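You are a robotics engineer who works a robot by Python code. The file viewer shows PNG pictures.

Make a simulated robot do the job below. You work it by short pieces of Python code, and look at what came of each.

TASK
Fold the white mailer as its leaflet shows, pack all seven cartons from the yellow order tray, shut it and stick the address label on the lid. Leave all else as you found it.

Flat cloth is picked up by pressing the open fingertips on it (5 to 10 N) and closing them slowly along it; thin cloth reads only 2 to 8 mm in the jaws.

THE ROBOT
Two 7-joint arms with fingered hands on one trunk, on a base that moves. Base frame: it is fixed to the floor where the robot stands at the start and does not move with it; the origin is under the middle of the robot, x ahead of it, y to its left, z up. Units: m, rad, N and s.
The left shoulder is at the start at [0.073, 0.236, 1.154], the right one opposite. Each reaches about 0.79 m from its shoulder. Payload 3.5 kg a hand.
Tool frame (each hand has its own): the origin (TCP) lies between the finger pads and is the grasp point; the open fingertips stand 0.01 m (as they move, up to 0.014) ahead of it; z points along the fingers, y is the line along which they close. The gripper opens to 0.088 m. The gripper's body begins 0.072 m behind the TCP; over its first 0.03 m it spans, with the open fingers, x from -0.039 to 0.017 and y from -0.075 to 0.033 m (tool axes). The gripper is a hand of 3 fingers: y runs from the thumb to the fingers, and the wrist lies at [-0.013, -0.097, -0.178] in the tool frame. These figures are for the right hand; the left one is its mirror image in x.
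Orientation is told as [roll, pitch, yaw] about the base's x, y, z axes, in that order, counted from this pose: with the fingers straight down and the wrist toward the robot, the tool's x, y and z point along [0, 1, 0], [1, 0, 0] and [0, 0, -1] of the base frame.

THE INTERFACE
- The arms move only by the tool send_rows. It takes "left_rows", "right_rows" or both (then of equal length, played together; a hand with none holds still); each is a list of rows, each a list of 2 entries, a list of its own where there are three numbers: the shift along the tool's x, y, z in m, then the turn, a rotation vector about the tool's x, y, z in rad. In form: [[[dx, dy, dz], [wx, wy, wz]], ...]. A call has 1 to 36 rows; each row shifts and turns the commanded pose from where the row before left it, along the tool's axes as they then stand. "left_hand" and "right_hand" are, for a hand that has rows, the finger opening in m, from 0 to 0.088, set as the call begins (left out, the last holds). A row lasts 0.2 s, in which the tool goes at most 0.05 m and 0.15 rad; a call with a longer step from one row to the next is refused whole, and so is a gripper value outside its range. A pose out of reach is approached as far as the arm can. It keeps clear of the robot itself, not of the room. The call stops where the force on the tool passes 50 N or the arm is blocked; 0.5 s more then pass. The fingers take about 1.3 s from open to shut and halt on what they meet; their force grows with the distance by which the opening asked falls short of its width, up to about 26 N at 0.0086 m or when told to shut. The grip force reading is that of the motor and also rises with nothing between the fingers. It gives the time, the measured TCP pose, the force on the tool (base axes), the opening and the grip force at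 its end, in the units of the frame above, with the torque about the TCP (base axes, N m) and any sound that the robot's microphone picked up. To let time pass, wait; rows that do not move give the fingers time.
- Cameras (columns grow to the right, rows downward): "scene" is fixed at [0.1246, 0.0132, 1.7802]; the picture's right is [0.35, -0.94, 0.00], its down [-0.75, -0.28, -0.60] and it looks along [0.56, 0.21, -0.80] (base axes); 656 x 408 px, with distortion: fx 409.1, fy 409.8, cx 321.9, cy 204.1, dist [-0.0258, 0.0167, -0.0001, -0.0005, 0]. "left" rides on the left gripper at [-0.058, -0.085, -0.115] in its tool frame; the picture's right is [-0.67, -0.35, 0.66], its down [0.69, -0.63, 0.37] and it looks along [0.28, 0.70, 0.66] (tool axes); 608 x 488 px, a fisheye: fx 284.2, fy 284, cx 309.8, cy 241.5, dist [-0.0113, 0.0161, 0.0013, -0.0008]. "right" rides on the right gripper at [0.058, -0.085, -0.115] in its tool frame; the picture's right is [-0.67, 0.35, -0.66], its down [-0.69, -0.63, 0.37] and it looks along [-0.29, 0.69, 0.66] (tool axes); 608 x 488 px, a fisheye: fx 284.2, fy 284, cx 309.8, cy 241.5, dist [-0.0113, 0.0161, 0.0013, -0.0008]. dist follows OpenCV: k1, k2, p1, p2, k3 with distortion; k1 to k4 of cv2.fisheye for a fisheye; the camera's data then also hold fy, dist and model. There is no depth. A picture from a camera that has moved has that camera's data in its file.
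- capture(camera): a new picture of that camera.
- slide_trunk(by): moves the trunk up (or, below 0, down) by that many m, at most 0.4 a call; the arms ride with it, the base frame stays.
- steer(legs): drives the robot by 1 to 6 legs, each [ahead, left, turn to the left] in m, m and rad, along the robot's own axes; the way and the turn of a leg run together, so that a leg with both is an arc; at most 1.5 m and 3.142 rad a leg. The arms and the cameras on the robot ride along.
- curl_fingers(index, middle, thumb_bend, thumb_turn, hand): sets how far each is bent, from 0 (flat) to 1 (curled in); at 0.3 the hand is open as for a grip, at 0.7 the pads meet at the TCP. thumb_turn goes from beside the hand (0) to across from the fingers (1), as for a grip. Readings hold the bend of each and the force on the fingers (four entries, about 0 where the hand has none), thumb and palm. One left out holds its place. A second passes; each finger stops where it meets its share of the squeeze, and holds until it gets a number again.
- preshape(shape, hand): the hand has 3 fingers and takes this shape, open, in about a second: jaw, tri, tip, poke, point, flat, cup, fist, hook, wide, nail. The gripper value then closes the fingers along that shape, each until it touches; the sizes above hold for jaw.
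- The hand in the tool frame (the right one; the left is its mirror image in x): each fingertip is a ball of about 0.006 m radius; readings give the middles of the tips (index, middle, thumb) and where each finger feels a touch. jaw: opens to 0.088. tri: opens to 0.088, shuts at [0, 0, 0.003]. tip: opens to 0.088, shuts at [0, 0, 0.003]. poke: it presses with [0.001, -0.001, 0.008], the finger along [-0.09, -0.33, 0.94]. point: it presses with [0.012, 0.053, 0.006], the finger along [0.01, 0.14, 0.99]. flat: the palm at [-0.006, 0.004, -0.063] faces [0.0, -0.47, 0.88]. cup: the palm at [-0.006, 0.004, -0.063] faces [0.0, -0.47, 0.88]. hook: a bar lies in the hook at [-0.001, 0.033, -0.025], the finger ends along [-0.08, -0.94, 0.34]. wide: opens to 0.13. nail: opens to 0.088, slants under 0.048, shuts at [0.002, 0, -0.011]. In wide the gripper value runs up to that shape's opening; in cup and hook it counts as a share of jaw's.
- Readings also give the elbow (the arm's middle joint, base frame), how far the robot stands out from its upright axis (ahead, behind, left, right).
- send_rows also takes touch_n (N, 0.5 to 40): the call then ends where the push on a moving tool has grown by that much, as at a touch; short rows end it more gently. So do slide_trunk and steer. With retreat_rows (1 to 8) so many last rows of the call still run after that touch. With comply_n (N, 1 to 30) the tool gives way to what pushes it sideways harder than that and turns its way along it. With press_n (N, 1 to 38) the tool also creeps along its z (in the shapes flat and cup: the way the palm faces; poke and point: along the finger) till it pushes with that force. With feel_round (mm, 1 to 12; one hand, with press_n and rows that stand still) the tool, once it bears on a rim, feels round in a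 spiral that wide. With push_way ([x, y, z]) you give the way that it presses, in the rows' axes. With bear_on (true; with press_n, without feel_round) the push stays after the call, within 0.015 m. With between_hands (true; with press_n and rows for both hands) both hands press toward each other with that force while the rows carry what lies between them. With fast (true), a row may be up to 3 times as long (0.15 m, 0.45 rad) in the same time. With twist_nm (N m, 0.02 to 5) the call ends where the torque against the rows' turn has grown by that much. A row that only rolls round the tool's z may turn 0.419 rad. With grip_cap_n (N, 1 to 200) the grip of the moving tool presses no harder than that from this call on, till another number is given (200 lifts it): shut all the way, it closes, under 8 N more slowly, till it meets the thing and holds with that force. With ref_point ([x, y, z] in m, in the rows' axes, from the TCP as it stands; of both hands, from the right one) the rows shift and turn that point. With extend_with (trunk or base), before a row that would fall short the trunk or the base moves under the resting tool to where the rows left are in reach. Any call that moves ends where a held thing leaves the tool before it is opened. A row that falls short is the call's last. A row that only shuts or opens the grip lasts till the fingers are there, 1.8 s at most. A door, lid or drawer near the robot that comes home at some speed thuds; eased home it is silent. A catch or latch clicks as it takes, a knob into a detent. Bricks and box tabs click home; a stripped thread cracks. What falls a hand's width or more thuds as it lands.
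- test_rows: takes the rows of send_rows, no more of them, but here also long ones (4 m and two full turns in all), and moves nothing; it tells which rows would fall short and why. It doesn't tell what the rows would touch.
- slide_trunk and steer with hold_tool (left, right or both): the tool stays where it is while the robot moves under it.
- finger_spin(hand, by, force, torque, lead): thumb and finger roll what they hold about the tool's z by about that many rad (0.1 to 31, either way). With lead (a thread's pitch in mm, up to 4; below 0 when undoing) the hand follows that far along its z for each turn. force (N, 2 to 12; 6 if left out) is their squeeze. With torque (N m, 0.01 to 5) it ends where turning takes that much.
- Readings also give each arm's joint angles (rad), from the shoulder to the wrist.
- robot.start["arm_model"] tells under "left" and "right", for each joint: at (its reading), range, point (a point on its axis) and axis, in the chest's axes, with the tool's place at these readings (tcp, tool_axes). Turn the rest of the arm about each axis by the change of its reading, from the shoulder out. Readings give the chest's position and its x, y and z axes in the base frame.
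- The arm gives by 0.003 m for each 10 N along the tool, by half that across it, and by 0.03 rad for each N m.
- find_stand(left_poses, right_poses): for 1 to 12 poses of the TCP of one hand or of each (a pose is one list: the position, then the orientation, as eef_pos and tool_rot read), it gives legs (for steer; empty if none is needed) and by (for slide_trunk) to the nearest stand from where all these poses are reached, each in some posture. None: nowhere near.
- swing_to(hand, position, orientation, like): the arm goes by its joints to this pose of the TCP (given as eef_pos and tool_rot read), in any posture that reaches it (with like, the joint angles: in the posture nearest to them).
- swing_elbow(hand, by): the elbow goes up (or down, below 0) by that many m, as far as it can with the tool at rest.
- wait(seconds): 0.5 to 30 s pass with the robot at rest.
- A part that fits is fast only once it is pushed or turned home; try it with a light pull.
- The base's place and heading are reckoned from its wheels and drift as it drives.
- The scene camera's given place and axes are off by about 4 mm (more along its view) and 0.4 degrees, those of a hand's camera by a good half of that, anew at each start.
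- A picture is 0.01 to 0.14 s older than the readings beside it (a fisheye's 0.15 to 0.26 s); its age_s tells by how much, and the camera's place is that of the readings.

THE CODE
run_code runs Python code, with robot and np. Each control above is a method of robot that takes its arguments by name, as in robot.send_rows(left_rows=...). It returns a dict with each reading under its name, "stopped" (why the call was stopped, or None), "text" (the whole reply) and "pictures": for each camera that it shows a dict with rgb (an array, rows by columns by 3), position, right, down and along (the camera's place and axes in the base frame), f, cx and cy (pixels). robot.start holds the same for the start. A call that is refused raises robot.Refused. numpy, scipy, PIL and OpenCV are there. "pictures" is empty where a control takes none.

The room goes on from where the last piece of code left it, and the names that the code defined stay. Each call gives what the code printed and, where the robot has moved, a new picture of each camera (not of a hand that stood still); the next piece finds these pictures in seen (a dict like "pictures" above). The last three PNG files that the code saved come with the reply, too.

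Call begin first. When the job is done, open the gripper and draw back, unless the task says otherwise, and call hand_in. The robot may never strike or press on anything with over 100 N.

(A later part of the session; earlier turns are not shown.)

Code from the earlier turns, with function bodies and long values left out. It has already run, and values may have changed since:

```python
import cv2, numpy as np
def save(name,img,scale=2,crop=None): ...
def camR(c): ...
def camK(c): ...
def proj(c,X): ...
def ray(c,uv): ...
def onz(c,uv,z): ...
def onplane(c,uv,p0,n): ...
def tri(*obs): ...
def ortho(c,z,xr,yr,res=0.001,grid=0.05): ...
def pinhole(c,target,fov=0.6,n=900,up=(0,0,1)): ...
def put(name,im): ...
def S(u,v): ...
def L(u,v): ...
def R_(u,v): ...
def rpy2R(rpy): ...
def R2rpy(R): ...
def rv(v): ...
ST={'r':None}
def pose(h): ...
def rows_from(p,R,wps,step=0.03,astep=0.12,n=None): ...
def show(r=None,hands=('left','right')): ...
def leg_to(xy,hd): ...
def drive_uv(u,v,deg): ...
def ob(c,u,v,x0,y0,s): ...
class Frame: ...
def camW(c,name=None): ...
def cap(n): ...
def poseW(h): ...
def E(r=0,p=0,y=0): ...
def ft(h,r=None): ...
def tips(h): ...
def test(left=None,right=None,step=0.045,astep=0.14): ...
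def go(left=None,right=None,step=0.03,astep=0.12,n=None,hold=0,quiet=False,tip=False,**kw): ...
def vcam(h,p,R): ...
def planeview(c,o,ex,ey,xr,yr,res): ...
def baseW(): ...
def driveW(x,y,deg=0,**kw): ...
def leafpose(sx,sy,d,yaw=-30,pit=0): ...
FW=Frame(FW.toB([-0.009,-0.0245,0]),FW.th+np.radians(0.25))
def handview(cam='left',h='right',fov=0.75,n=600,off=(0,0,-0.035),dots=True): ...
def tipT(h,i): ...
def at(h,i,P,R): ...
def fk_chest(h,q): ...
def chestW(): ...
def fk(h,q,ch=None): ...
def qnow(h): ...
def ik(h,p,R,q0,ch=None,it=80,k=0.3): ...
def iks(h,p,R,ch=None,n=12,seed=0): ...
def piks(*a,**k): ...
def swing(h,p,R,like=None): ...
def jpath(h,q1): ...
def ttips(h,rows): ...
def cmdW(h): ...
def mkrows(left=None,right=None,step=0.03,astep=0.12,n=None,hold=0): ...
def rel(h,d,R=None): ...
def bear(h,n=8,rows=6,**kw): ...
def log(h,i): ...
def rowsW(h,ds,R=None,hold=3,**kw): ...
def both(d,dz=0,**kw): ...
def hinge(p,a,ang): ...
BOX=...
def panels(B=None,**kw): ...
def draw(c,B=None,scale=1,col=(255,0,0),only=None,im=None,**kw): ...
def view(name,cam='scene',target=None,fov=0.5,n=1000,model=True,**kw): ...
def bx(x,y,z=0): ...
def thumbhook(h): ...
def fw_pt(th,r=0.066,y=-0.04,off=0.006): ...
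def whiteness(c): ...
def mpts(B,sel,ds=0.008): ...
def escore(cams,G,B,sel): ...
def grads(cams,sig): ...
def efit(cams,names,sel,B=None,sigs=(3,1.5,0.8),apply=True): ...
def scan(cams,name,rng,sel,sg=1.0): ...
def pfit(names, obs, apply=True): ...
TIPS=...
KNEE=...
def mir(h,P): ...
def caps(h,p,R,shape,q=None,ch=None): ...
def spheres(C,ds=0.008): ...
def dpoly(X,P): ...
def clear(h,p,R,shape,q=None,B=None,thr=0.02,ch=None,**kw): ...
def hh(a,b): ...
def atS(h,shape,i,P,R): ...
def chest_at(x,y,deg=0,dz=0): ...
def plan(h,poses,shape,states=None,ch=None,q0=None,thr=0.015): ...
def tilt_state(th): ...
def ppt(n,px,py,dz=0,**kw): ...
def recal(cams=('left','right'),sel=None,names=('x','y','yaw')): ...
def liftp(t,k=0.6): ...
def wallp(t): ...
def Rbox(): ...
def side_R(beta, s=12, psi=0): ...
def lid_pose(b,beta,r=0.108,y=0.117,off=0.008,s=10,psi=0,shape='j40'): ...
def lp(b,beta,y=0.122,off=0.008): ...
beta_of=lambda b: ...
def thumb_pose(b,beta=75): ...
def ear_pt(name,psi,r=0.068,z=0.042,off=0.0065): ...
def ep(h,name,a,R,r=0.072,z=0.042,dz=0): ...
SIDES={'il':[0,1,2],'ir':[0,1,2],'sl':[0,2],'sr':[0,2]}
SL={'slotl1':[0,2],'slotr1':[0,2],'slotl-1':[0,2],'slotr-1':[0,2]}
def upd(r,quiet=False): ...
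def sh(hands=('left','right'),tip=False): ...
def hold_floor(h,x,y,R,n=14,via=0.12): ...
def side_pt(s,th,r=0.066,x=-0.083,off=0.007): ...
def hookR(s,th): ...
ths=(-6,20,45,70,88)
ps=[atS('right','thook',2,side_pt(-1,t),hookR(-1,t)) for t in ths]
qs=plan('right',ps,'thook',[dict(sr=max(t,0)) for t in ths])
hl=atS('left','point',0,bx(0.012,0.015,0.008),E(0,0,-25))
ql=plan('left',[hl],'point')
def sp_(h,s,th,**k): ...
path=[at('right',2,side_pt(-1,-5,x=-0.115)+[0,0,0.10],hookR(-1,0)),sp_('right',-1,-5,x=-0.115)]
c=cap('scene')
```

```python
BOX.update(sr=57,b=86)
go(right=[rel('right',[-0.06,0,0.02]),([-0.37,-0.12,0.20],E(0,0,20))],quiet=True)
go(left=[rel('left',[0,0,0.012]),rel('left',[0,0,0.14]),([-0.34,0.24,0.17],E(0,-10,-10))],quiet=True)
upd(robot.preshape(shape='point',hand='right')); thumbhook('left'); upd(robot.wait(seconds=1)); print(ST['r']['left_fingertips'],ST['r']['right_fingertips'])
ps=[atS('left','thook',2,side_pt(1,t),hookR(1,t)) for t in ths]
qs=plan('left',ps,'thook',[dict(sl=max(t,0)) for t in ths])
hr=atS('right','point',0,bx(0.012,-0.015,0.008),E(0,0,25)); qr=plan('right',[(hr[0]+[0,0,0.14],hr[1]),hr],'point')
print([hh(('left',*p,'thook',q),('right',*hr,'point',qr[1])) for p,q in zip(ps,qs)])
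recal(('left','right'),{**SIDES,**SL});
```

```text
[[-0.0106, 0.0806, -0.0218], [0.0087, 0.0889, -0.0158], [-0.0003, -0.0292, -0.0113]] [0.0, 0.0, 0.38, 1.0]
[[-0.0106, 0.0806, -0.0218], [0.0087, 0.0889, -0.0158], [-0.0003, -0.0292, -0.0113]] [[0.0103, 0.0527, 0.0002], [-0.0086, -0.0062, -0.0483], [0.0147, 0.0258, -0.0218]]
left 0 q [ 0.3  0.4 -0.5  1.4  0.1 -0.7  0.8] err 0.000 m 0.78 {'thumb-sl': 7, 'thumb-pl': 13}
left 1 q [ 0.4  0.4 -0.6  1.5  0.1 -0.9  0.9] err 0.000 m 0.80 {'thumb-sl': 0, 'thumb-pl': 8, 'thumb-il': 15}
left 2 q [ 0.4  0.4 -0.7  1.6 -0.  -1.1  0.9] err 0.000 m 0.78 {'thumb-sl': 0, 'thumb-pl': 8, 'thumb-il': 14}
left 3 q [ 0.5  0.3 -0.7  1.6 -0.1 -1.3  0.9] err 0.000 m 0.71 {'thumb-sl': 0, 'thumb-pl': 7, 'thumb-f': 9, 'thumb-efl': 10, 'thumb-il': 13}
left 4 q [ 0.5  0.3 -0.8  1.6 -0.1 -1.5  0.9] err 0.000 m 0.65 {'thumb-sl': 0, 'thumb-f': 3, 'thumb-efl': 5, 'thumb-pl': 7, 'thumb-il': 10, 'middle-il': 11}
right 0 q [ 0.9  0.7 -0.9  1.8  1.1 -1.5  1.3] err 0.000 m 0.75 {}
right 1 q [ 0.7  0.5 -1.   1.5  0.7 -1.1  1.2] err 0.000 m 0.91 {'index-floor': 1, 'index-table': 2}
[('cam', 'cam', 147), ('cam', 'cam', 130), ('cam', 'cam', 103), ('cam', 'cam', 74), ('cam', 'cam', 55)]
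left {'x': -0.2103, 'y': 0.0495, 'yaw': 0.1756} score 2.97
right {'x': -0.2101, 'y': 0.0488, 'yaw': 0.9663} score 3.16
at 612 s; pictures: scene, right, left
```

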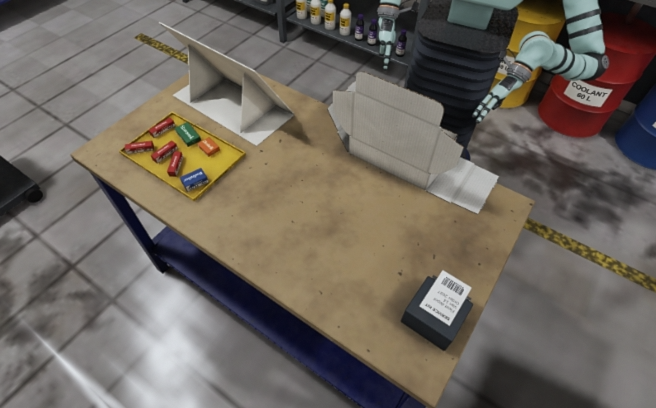

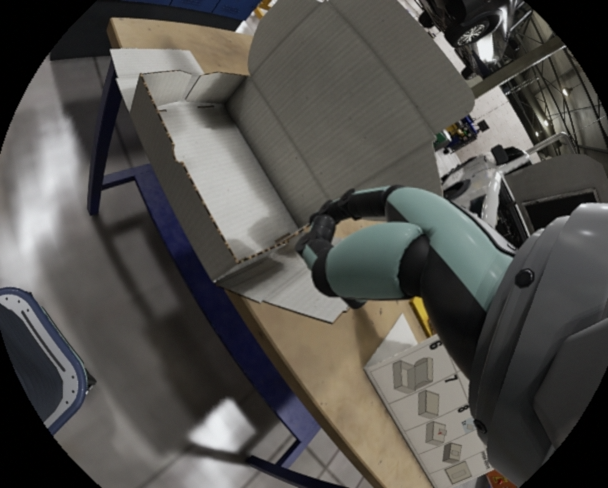

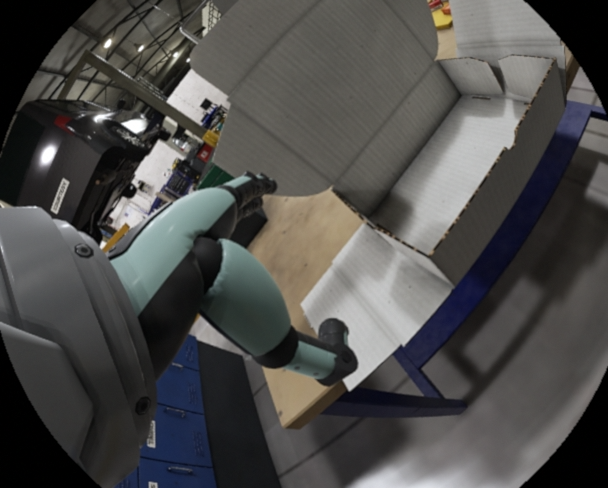

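```python
BOX.update(x=-0.211,y=0.0493,yaw=0.3)
hold_floor('right',0.012,-0.015,E(0,0,25),n=15,via=0.17)
path=[at('left',2,side_pt(1,-5,x=-0.115)+[0,0,0.10],hookR(1,0)),sp_('left',1,-5,x=-0.115)]
t=test(left=path+[sp_('left',1,a) for a in (-5,20,45,70,88)])
go(left=path,hold=1,quiet=True)
go(left=[sp_('left',1,-3,x=-0.084)],step=0.005,hold=2,quiet=True); log('left',2)
for seg in ((5,15),(30,45),(55,65),(72,79),(84,88)):
    go(left=[sp_('left',1,a) for a in seg],step=0.004,hold=3,quiet=True); log('left',2)
    if ST['r']['left_finger forces'][4]>6: break
upd(robot.wait(seconds=3))
c=cap('left'); put('b.png',draw(c,scale=2,sl=88))
go(left=[sp_('left',1,a) for a in (75,60,48)],step=0.005,hold=3,quiet=True); log('left',2)
go(left=[sp_('left',1,45,x=-0.125),at('left',2,side_pt(1,45,x=-0.19)+[0,0,0.02],hookR(1,45)),([-0.37,0.22,0.20],E(0,0,-20))],step=0.015,quiet=True,hold=2)
c=cap('scene'); scan([c],'sl',np.arange(30,90,1.),{'il':[0,1,2]})
```

```text
right p [-0.2408  0.0031  0.0053] rpy [ 0.5 -1.4 25. ] F [-4.5 -3.8 14.6] w 0.0805 g 0.1 ff [15.7, 0.0, 0.0, 0.1, 0.1, 0.1] q [ 0.7  0.5 -1.   1.5  0.7 -1.1  1.2] touch [[0.0131, 0.0555, 0.0034], None, None]
   tips [[-0.1974, 0.0347, 0.0064], [-0.2437, -0.0082, 0.0534], [-0.224, 0.0269, 0.0278]]
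every row is in reach
tip [-0.2961  0.2517 -0.0096] F [0.1 0.1 0. ] ff [0.0, 0.1, 0.0, 0.0, 0.0] touch-centre mm None [0.0, 0.0, 0.38, 1.0]
tip [-0.2969  0.2529  0.009 ] F [-0.4  0.2 -2. ] ff [0.1, 0.1, 0.0, 0.0, 2.1] touch-centre mm [-8.  -1.5  7.3] [0.0, 0.0, 0.38, 1.0]
tip [-0.2949  0.2391  0.0436] F [-0.1  1.4 -2.7] ff [0.1, 0.1, 0.1, 0.0, 2.5] touch-centre mm [-5.3 -4.5  4.3] [0.0, 0.0, 0.38, 1.0]
tip [-0.2942  0.2211  0.0571] F [-0.8  1.4 -2. ] ff [0.1, 0.1, 0.0, 0.0, 2.8] touch-centre mm [-4.8 -5.6  2.6] [0.0, 0.0, 0.38, 1.0]
tip [-0.2929  0.2074  0.064 ] F [-1.2  1.6 -1.5] ff [0.1, 0.1, 0.1, 0.0, 2.9] touch-centre mm [-4.3 -5.2  2.2] [0.0, 0.0, 0.38, 1.0]
tip [-0.2948  0.1985  0.0673] F [-0.9  3.9 -0.9] ff [0.0, 0.0, 0.1, 0.0, 3.8] touch-centre mm [-14.1 -11.5   9.6] [0.0, 0.0, 0.38, 1.0]
tip [-0.2958  0.2356  0.0446] F [-0.2  0.1 -0.4] ff [0.0, 0.1, 0.0, 0.1, 0.1] touch-centre mm None [0.0, 0.0, 0.38, 1.0]
sl [(59.0, np.float64(4.69)), (68.0, np.float64(2.55)), (64.0, np.float64(2.3))]
at 644 s; pictures: scene, right, left, b.png
```

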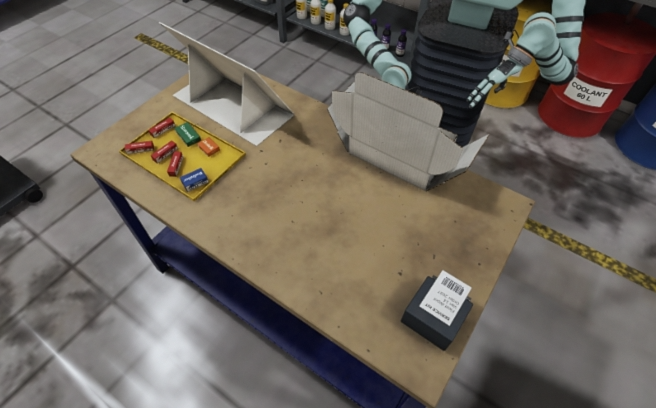

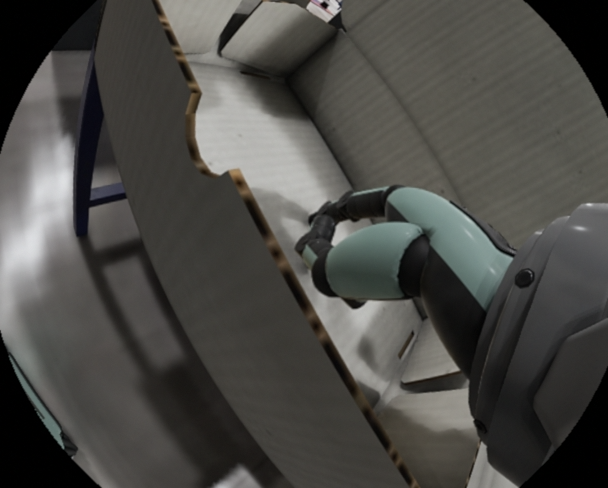

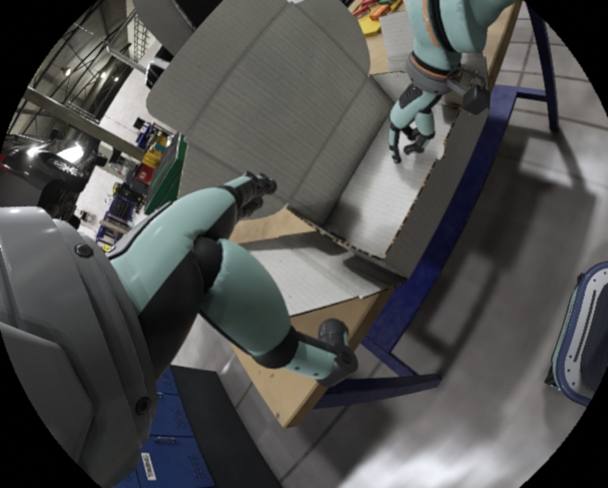

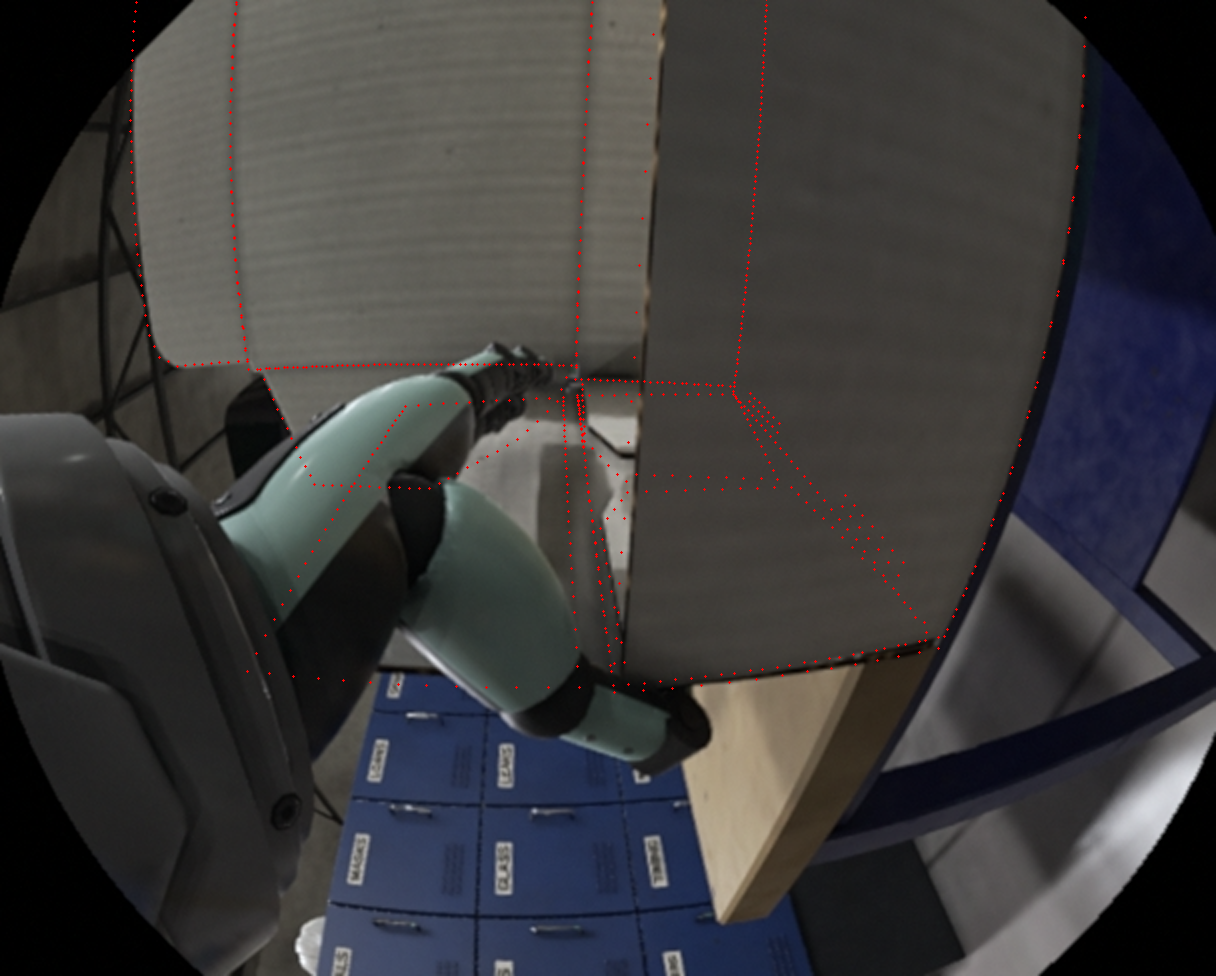

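```python
BOX.update(sl=59)
go(right=[rel('right',[0,0,0.012]),rel('right',[0,0,0.16]),([-0.35,-0.05,0.22],E(0,0,15))],quiet=True)
upd(robot.preshape(shape='jaw',hand='left'))
driveW(-0.70,0.11,-10,hold_tool='both'); sh()
def jawshape(w):
    k='jaw%03d'%int(round(w*1000))
    ws=[0,0.04,0.088]
    for D in (TIPS,KNEE):
        A=np.array([D['shut'],D['j40'],D['jaw']]); D[k]=np.array([[np.interp(w,ws,A[:,i,j]) for j in range(3)] for i in range(A.shape[1])])
    return k
def roll_pose(s,uf,zf,w,pit,x=0.0):
    R=Rbox()@E(0,pit,-90*s); P=bx(x,s*(0.138+uf),zf)
    return P-R@np.array([0,w/2+0.006,0.003]),R
def fin(phi,d,off=0.007):
    t=np.radians(phi); c=np.array([-0.007*min(phi,150)/150*0.95,0.079+0.007*max(0,np.cos(t/2))])
    return c+d*np.array([-np.sin(t),np.cos(t)])+off*np.array([np.cos(t),np.sin(t)])
seq=[]
seq.append(((0.095,0.118),0.088,-20,dict(sl=59)))
seq.append(((0.045,0.138),0.088,-20,dict(sl=75)))
for phi,d,w,pit in ((0,0.058,0.088,-20),(45,0.058,0.088,-20),(90,0.056,0.088,-20),(90,0.056,None,-20),(110,0.054,None,-20),(130,0.050,None,-15),(150,0.046,None,-8),(165,0.043,None,-4),(180,0.041,None,0)):
    u,z=fin(phi,d)
    if w is None: w=max(0,(0.0072-u)/np.cos(np.radians(pit))-0.0125)
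    seq.append(((u,z),w,pit,dict(sl=90,pl=phi/2,il=phi/2)))
q=qnow('left'); hr=atS('right','point',0,bx(0.012,-0.015,0.008),E(0,0,20)); qr=plan('right',[hr],'point')
for (u,z),w,pit,st in seq:
    p,R=roll_pose(1,u,z,w,pit); print('u %.3f z %.3f w %.3f'%(u,z,w),end=' '); q=plan('left',[(p,R)],jawshape(w),[st],q0=q,thr=0.008)[0]; print('      ',hh(('left',p,R,jawshape(w),q),('right',*hr,'point',qr[0])))
```

```text
!! cut short: leg 1
base [-0.726  0.067 -1.47 ]
left p [-0.3689  0.2195  0.1996] rpy [ -0.1   0.  -20.1] F [ 0.1 -0.5  0.4] w 0.0864 g 0.1 ff [0.1, 0.1, 0.0, 0.0, 0.0, 0.0] q [ 0.3  0.4 -0.2  2.5  1.3 -2.4  1.3] touch None
right p [-0.3487 -0.0508  0.2181] rpy [ 0.2  0.2 15. ] F [0.  0.2 0.7] w 0.0002 g 0.0 ff [0.0, 0.1, 0.0, 0.0, 0.0, 0.0] q [ 0.8  0.8 -0.8  2.4  1.3 -2.   1.8] touch None
right 0 q [ 0.7  0.4 -1.   1.5  0.7 -1.2  1.1] err 0.000 m 0.85 {'index-floor': 1, 'index-table': 2, 'thumb-f': 14}
u 0.095 z 0.118 w 0.088 left 0 q [ 0.7  0.6  0.   0.9  2.2 -2.1 -0.9] err 0.000 m 0.68 {}
       ('middle', 'palm', 252)
u 0.045 z 0.138 w 0.088 left 0 q [ 0.7  0.5 -0.1  1.   2.2 -2.  -0.8] err 0.000 m 0.69 {'middle-il': 1, 'index-il': 2}
       ('middle', 'palm', 207)
u 0.007 z 0.144 w 0.088 left 0 q [ 0.7  0.5 -0.1  1.1  2.1 -1.9 -0.8] err 0.000 m 0.74 {'middle-il': -1, 'index-il': 1}
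       ('middle', 'palm', 173)
u -0.038 z 0.131 w 0.088 left 0 q [ 0.7  0.4 -0.2  1.1  2.  -1.8 -0.8] err 0.000 m 0.81 {'middle-il': 0, 'index-il': 2}
       ('index', 'palm', 127)
u -0.060 z 0.091 w 0.088 left 0 q [ 0.7  0.3 -0.1  1.   1.9 -1.8 -0.9] err 0.000 m 0.72 {'index-il': 1, 'middle-il': 1}
       ('index', 'palm', 96)
u -0.060 z 0.091 w 0.059 left 0 q [ 0.7  0.3 -0.2  1.   1.9 -1.7 -0.9] err 0.000 m 0.71 {'thumb-sl': 0, 'index-il': 1, 'middle-il': 1, 'thumb-efl': 2, 'thumb-ebl': 3, 'thumb-pl': 6}
       ('index', 'palm', 95)
u -0.058 z 0.071 w 0.057 left 0 q [ 0.7  0.3 -0.1  1.   1.9 -1.7 -0.9] err 0.000 m 0.68 {'thumb-sl': 0, 'thumb-efl': 1, 'thumb-ebl': 1, 'index-il': 1, 'middle-il': 1}
       ('middle', 'index', 92)
u -0.049 z 0.055 w 0.045 left 0 q [ 0.7  0.3 -0.2  1.   1.8 -1.7 -0.9] err 0.000 m 0.70 {'thumb-sl': 0, 'thumb-efl': 1, 'thumb-ebl': 1, 'index-il': 1, 'middle-il': 1}
       ('middle', 'index', 98)
u -0.036 z 0.044 w 0.031 left 0 q [ 0.7  0.3 -0.3  1.   1.8 -1.6 -0.9] err 0.000 m 0.74 {'thumb-sl': 0, 'thumb-efl': 1, 'thumb-ebl': 1, 'index-il': 1, 'middle-il': 1}
       ('middle', 'index', 105)
u -0.025 z 0.040 w 0.019 left 0 q [ 0.7  0.4 -0.4  1.   1.7 -1.6 -0.8] err 0.000 m 0.77 {'thumb-sl': 0, 'thumb-efl': 1, 'thumb-ebl': 1, 'index-il': 1, 'middle-il': 1}
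       ('middle', 'index', 108)
u -0.014 z 0.038 w 0.008 left 0 q [ 0.7  0.4 -0.4  1.1  1.7 -1.6 -0.8] err 0.000 m 0.79 {'thumb-sl': 0, 'thumb-efl': 1, 'thumb-ebl': 1, 'index-il': 1, 'middle-il': 1, 'thumb-il': 7}
       ('middle', 'index', 113)
at 650 s; pictures: scene, right, left
```

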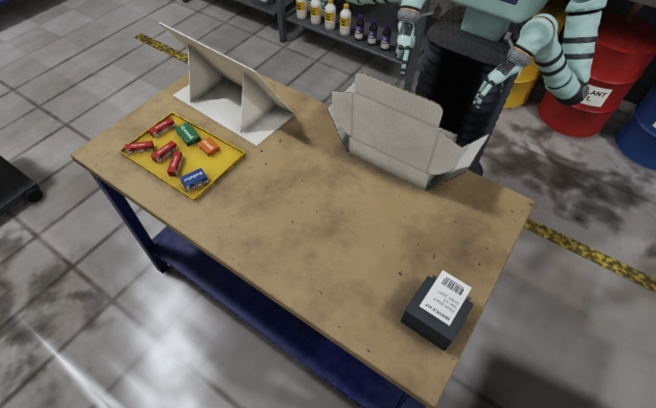

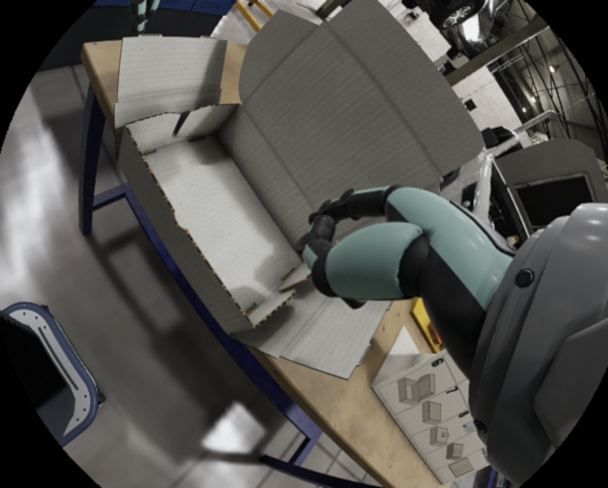

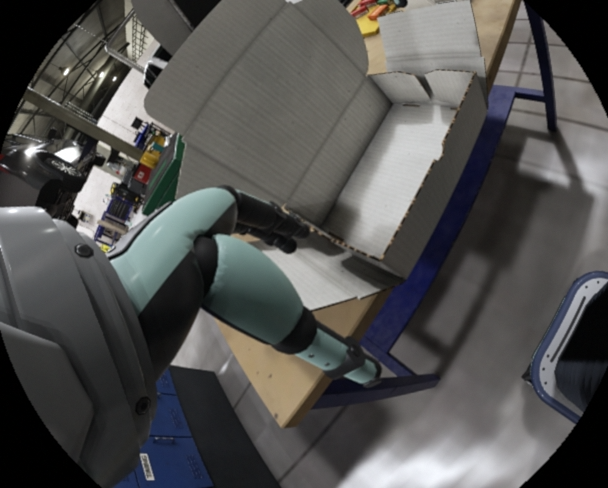

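```python
cl,cr=cap('left'),cap('right')
ED={**SL,'floor':[1,3],'f':[0,1,4,5],'sl':[0],'sr':[0],'il':[0,1],'ir':[0,1]}
efit([cl,cr],['x','y','yaw'],{**SL,'floor':[1,3],'sl':[0],'sr':[0]},sigs=(1.5,0.8))
for n,sel in (('f',{'f':[1,4]}),('b',{'dl':[1,2,3,4],'dr':[1,2,3,4]}),('sl',{'il':[0,1,2]}),('sr',{'ir':[0,1,2]}),('efl',{'efl':[1,2,3]}),('ebl',{'ebl':[1,2,3]}),('efr',{'efr':[1,2,3]}),('ebr',{'ebr':[1,2,3]})):
    scan([cl,cr],n,np.arange(BOX[n]-10,BOX[n]+10,0.5),sel)
put('a.png',np.hstack([draw(cl,scale=1.6),draw(cr,scale=1.6)]))
hold_floor('right',0.012,-0.015,E(0,0,20),n=16,via=0.17)
p,R=roll_pose(1,0.105,0.112,0.088,-20)
path=[(p+[-0.05,0.0,0.09],E(0,-10,-65)),(p+[0,0.01,0.06],R),(p,R)]
test(left=path+[roll_pose(1,u,z,w,pit) for (u,z),w,pit,st in seq])
go(left=path,hold=2,tip=True)
```

```text
{'x': -0.2105, 'y': 0.0505, 'yaw': -0.0897} score 5.24
f [(87.5, np.float64(9.69)), (94.5, np.float64(1.86)), (95.5, np.float64(1.85))]
b [(86.0, np.float64(3.65)), (87.0, np.float64(3.58))]
sl [(61.0, np.float64(6.05)), (55.0, np.float64(3.9)), (54.0, np.float64(3.89))]
sr [(57.5, np.float64(6.67)), (66.0, np.float64(3.71)), (47.5, np.float64(2.23))]
efl [(89.5, np.float64(6.88)), (93.0, np.float64(6.56)), (78.0, np.float64(3.86))]
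ebl [(87.5, np.float64(7.0)), (80.5, np.float64(5.28)), (93.5, np.float64(4.3))]
efr [(86.0, np.float64(7.35)), (84.5, np.float64(7.0)), (89.5, np.float64(5.16))]
ebr [(87.5, np.float64(6.35)), (85.5, np.float64(6.05)), (82.0, np.float64(4.33))]
right p [-0.244   0.0066  0.0052] rpy [ 0.7 -1.8 19.7] F [-4.1 -2.9 12.8] w 0.0805 g 0.0 ff [14.1, 0.0, 0.0, 0.0, 0.1, 0.1] q [ 0.7  0.4 -1.   1.5  0.6 -1.1  1.1] touch [[0.0131, 0.0571, 0.0037], None, None]
   tips [[-0.1977, 0.035, 0.0072], [-0.2482, -0.0046, 0.0532], [-0.2253, 0.0287, 0.028]]
every row is in reach
left p [-0.2113  0.3421  0.0966] rpy [  0.2 -20.1 -90.3] F [ 0.2 -0.1  0.4] w 0.0864 g 0.1 ff [0.0, 0.0, 0.1, 0.0, 0.0, 0.0] q [ 0.7  0.5  0.2  0.8  2.1 -2.2 -0.9] touch None
   tips [[-0.2165, 0.2946, 0.1111], [-0.2019, 0.2939, 0.1113], [-0.2107, 0.3887, 0.0787]]
at 659 s; pictures: scene, right, left, a.png
```

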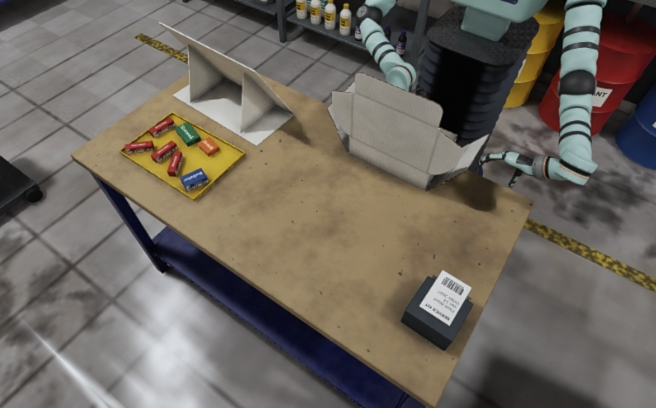

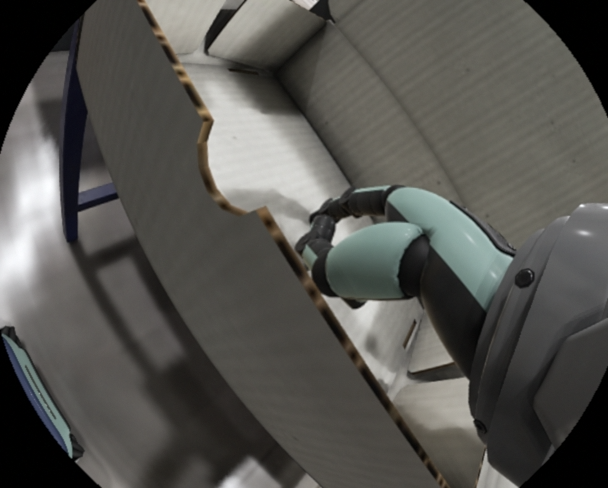

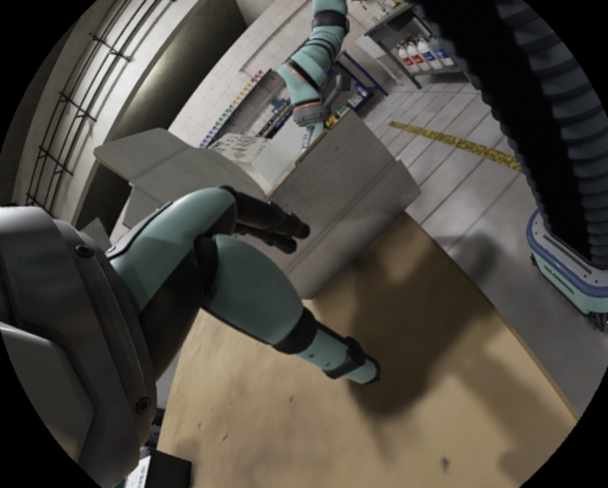

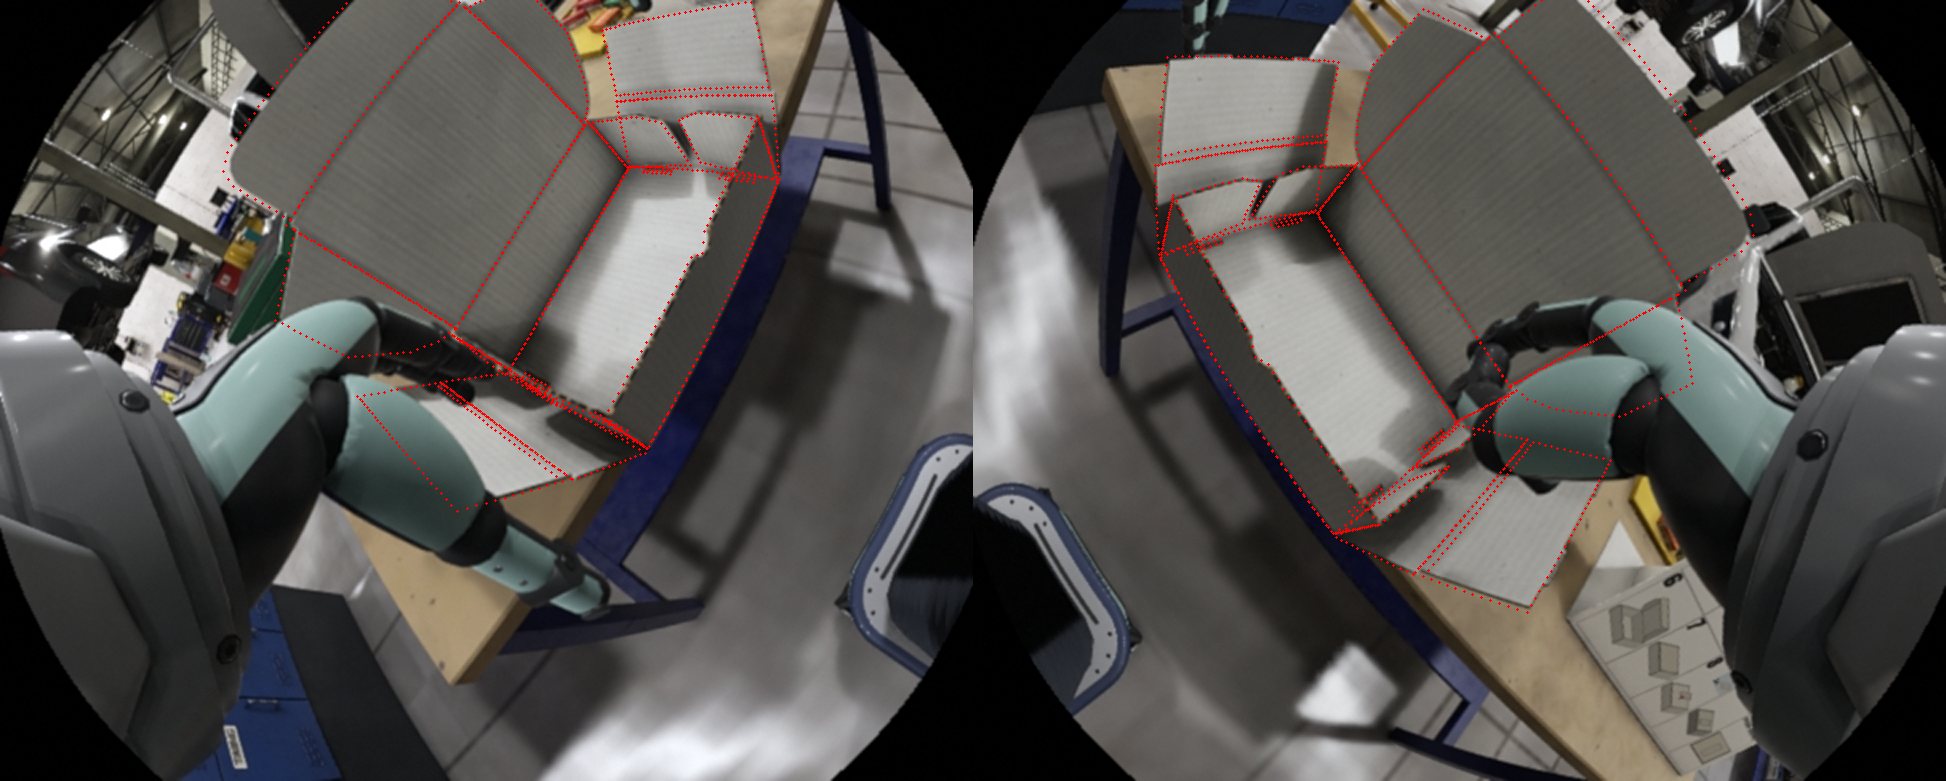

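```python
BOX.update(f=87.5,sl=61,sr=57.5,efl=89,ebl=87,efr=86,ebr=87)
def rp(s,phi,d,w,pit,**k):
    u,z=fin(phi,d); return roll_pose(s,u,z,w,pit,**k)
def logh(h):
    r=ST['r']; T=tips(h); B_=[(Rbox().T@(t-bx(0,0,0))) for t in T]
    print('   tips(box)',np.round(B_,4).tolist(),'F',np.round(np.array(r.get(h+'_mean force',r[h+'_ft_force']))@FW.R,1),'ff',r[h+'_finger forces'],'w',r[h+'_gripper_width'],'g',r[h+'_grasp_force'])
go(left=[roll_pose(1,0.08,0.12,0.088,-20),roll_pose(1,0.045,0.136,0.088,-20),rp(1,0,0.056,0.088,-20)],step=0.006,hold=3,quiet=True); logh('left')
go(left=[rp(1,a,0.056,0.088,-20) for a in (15,30,45)],step=0.005,hold=3,quiet=True); logh('left')
put('a.png',draw(cap('left'),scale=2,sl=90,pl=22,il=22))
go(left=[rp(1,a,0.056,0.088,-20) for a in (60,75,90)],step=0.005,hold=3,quiet=True); logh('left')
put('b.png',draw(cap('left'),scale=2,sl=90,pl=45,il=45))
view('c.png',fov=0.3,target=bx(0,0.14,0.08),sl=90,pl=45,il=45,model=False);
```

```text
tips(box) [[-0.0047, 0.1461, 0.1428], [0.0091, 0.1448, 0.1414], [0.001, 0.2403, 0.1104]] F [ 0.1  0.7 -0. ] ff [0.0, 0.6, 0.0, 0.0, 0.0, 0.0] w 0.0864 g 0.2
   tips(box) [[-0.0037, 0.1037, 0.1295], [0.0103, 0.1017, 0.1299], [0.0016, 0.1978, 0.0967]] F [0.2 2.8 1.1] ff [0.0, 2.8, 0.0, 0.0, 0.0, 0.0] w 0.0864 g 0.1
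   tips(box) [[-0.0053, 0.0784, 0.0915], [0.0091, 0.0782, 0.0912], [0.0001, 0.1725, 0.0588]] F [-0.2  0.4  1.3] ff [0.0, 1.7, 0.0, 0.1, 0.1, 0.0] w 0.0864 g 0.1
at 671 s; pictures: scene, right, left, a.png, b.png, c.png
```

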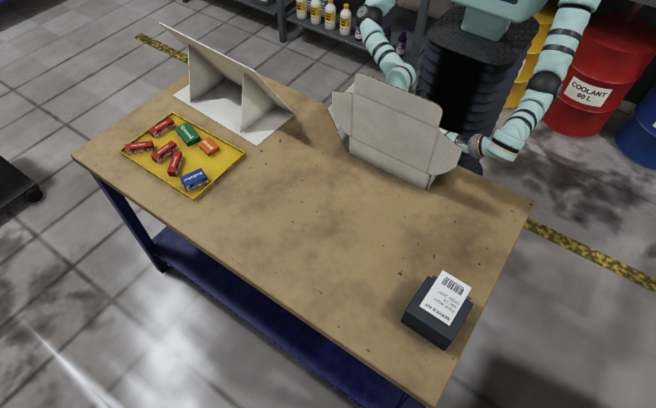

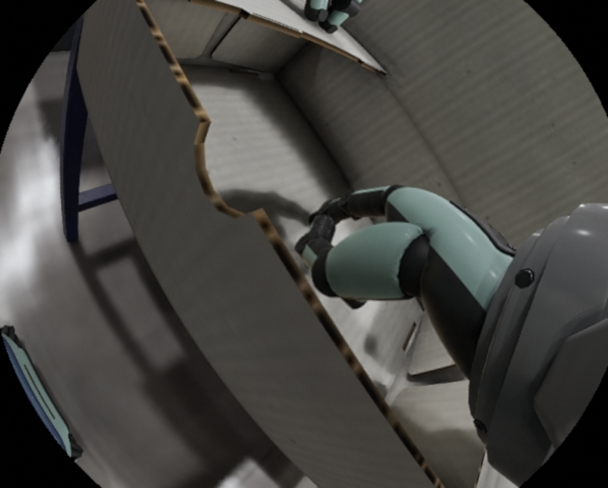

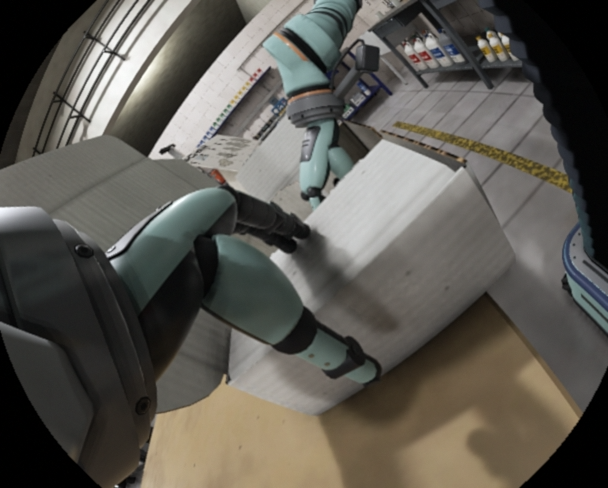

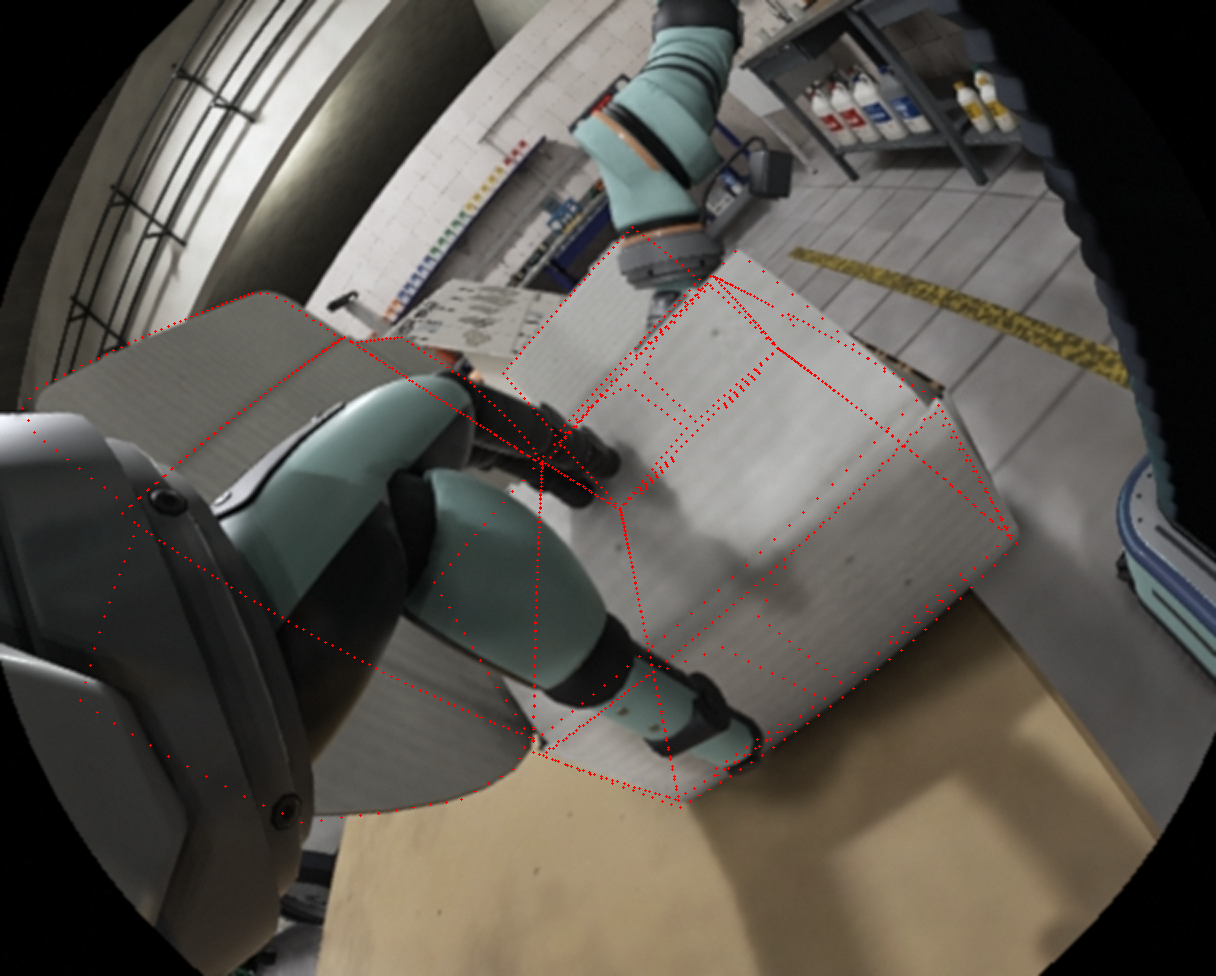

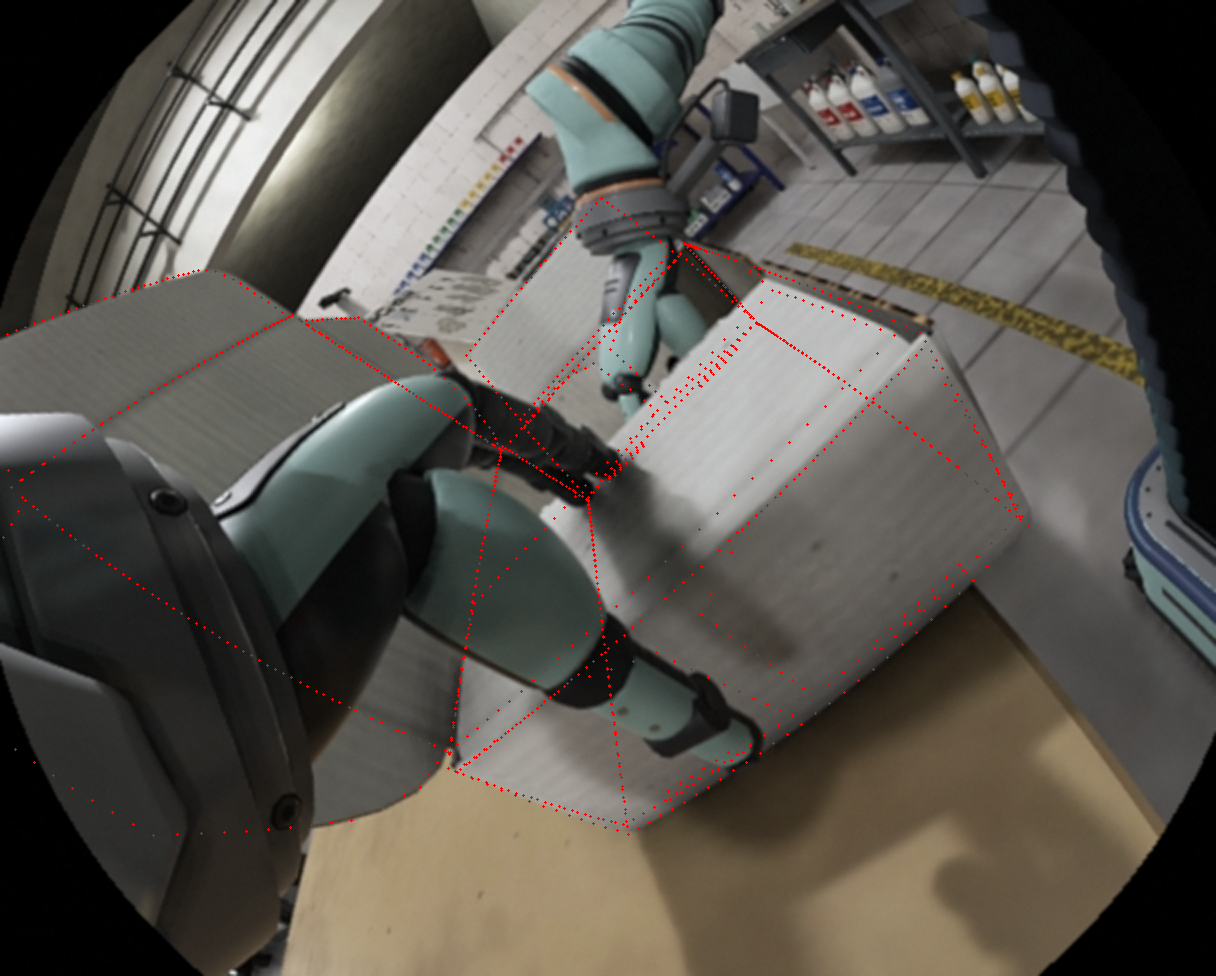

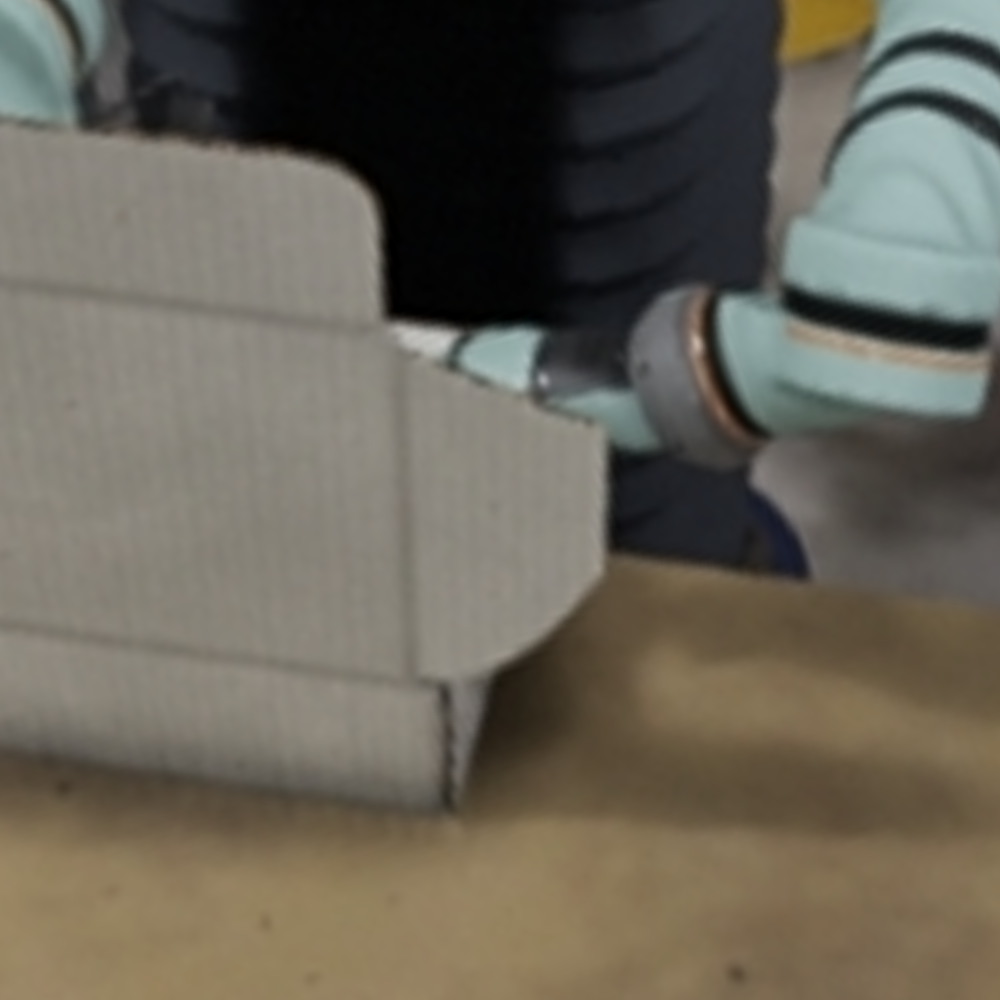

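```python
def rollstep(h,s,phi,d,pit,ut=0.0068,w=None,n=3,**kw):
    u,z=fin(phi,d)
    if w is None: w=max(0,(ut-u)/np.cos(np.radians(pit))-0.0125)
    go(**{h:[roll_pose(s,u,z,w,pit)],h+'_hand':float(w)},n=n,hold=4,quiet=True,**kw); print(phi,'w %.3f'%w,end=''); logh(h)
rollstep('left',1,92,0.056,-20,grip_cap_n=200)
rollstep('left',1,114,0.053,-19,n=5)
rollstep('left',1,130,0.050,-15)
put('a.png',draw(cap('right'),scale=2,sl=90,pl=65,il=65))
rollstep('left',1,143,0.047,-10)
rollstep('left',1,155,0.045,-6)
view('b.png','right',fov=0.9,target=bx(0.02,0.125,0.03),sl=90,pl=78,il=77,model=False);
```

```text
92 w 0.059   tips(box) [[-0.004, 0.0823, 0.0874], [0.0087, 0.0809, 0.089], [0.0003, 0.1445, 0.0671]] F [-0.2  3.4  0.8] ff [0.6, 1.0, 0.0, 0.0, 1.5, 0.0] w 0.0538 g 0.6
114 w 0.054   tips(box) [[-0.0047, 0.0807, 0.068], [0.0089, 0.0813, 0.0684], [-0.0011, 0.1449, 0.0469]] F [0.2 0.1 2.1] ff [0.7, 0.8, 0.0, 0.0, 0.3, 0.0] w 0.0544 g 0.2
130 w 0.045   tips(box) [[-0.0047, 0.0908, 0.0541], [0.0092, 0.0906, 0.0546], [-0.0002, 0.1463, 0.0408]] F [0.1 0.4 2.6] ff [1.4, 0.9, 0.0, 0.0, 2.4, 0.0] w 0.0439 g 1.8
143 w 0.035   tips(box) [[-0.0061, 0.0955, 0.0494], [0.0097, 0.0959, 0.0494], [-0.0003, 0.1423, 0.0418]] F [-1.8 -0.7  2.9] ff [2.3, 1.1, 0.0, 0.0, 3.0, 0.1] w 0.0381 g 5.0
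155 w 0.027   tips(box) [[-0.0051, 0.1067, 0.044], [0.0082, 0.1071, 0.0445], [0.0, 0.145, 0.0416]] F [-0.   3.5  1.2] ff [0.8, 1.2, 0.1, 0.0, 3.2, 0.0] w 0.0283 g 2.7
at 680 s; pictures: scene, right, left, a.png, b.png
```

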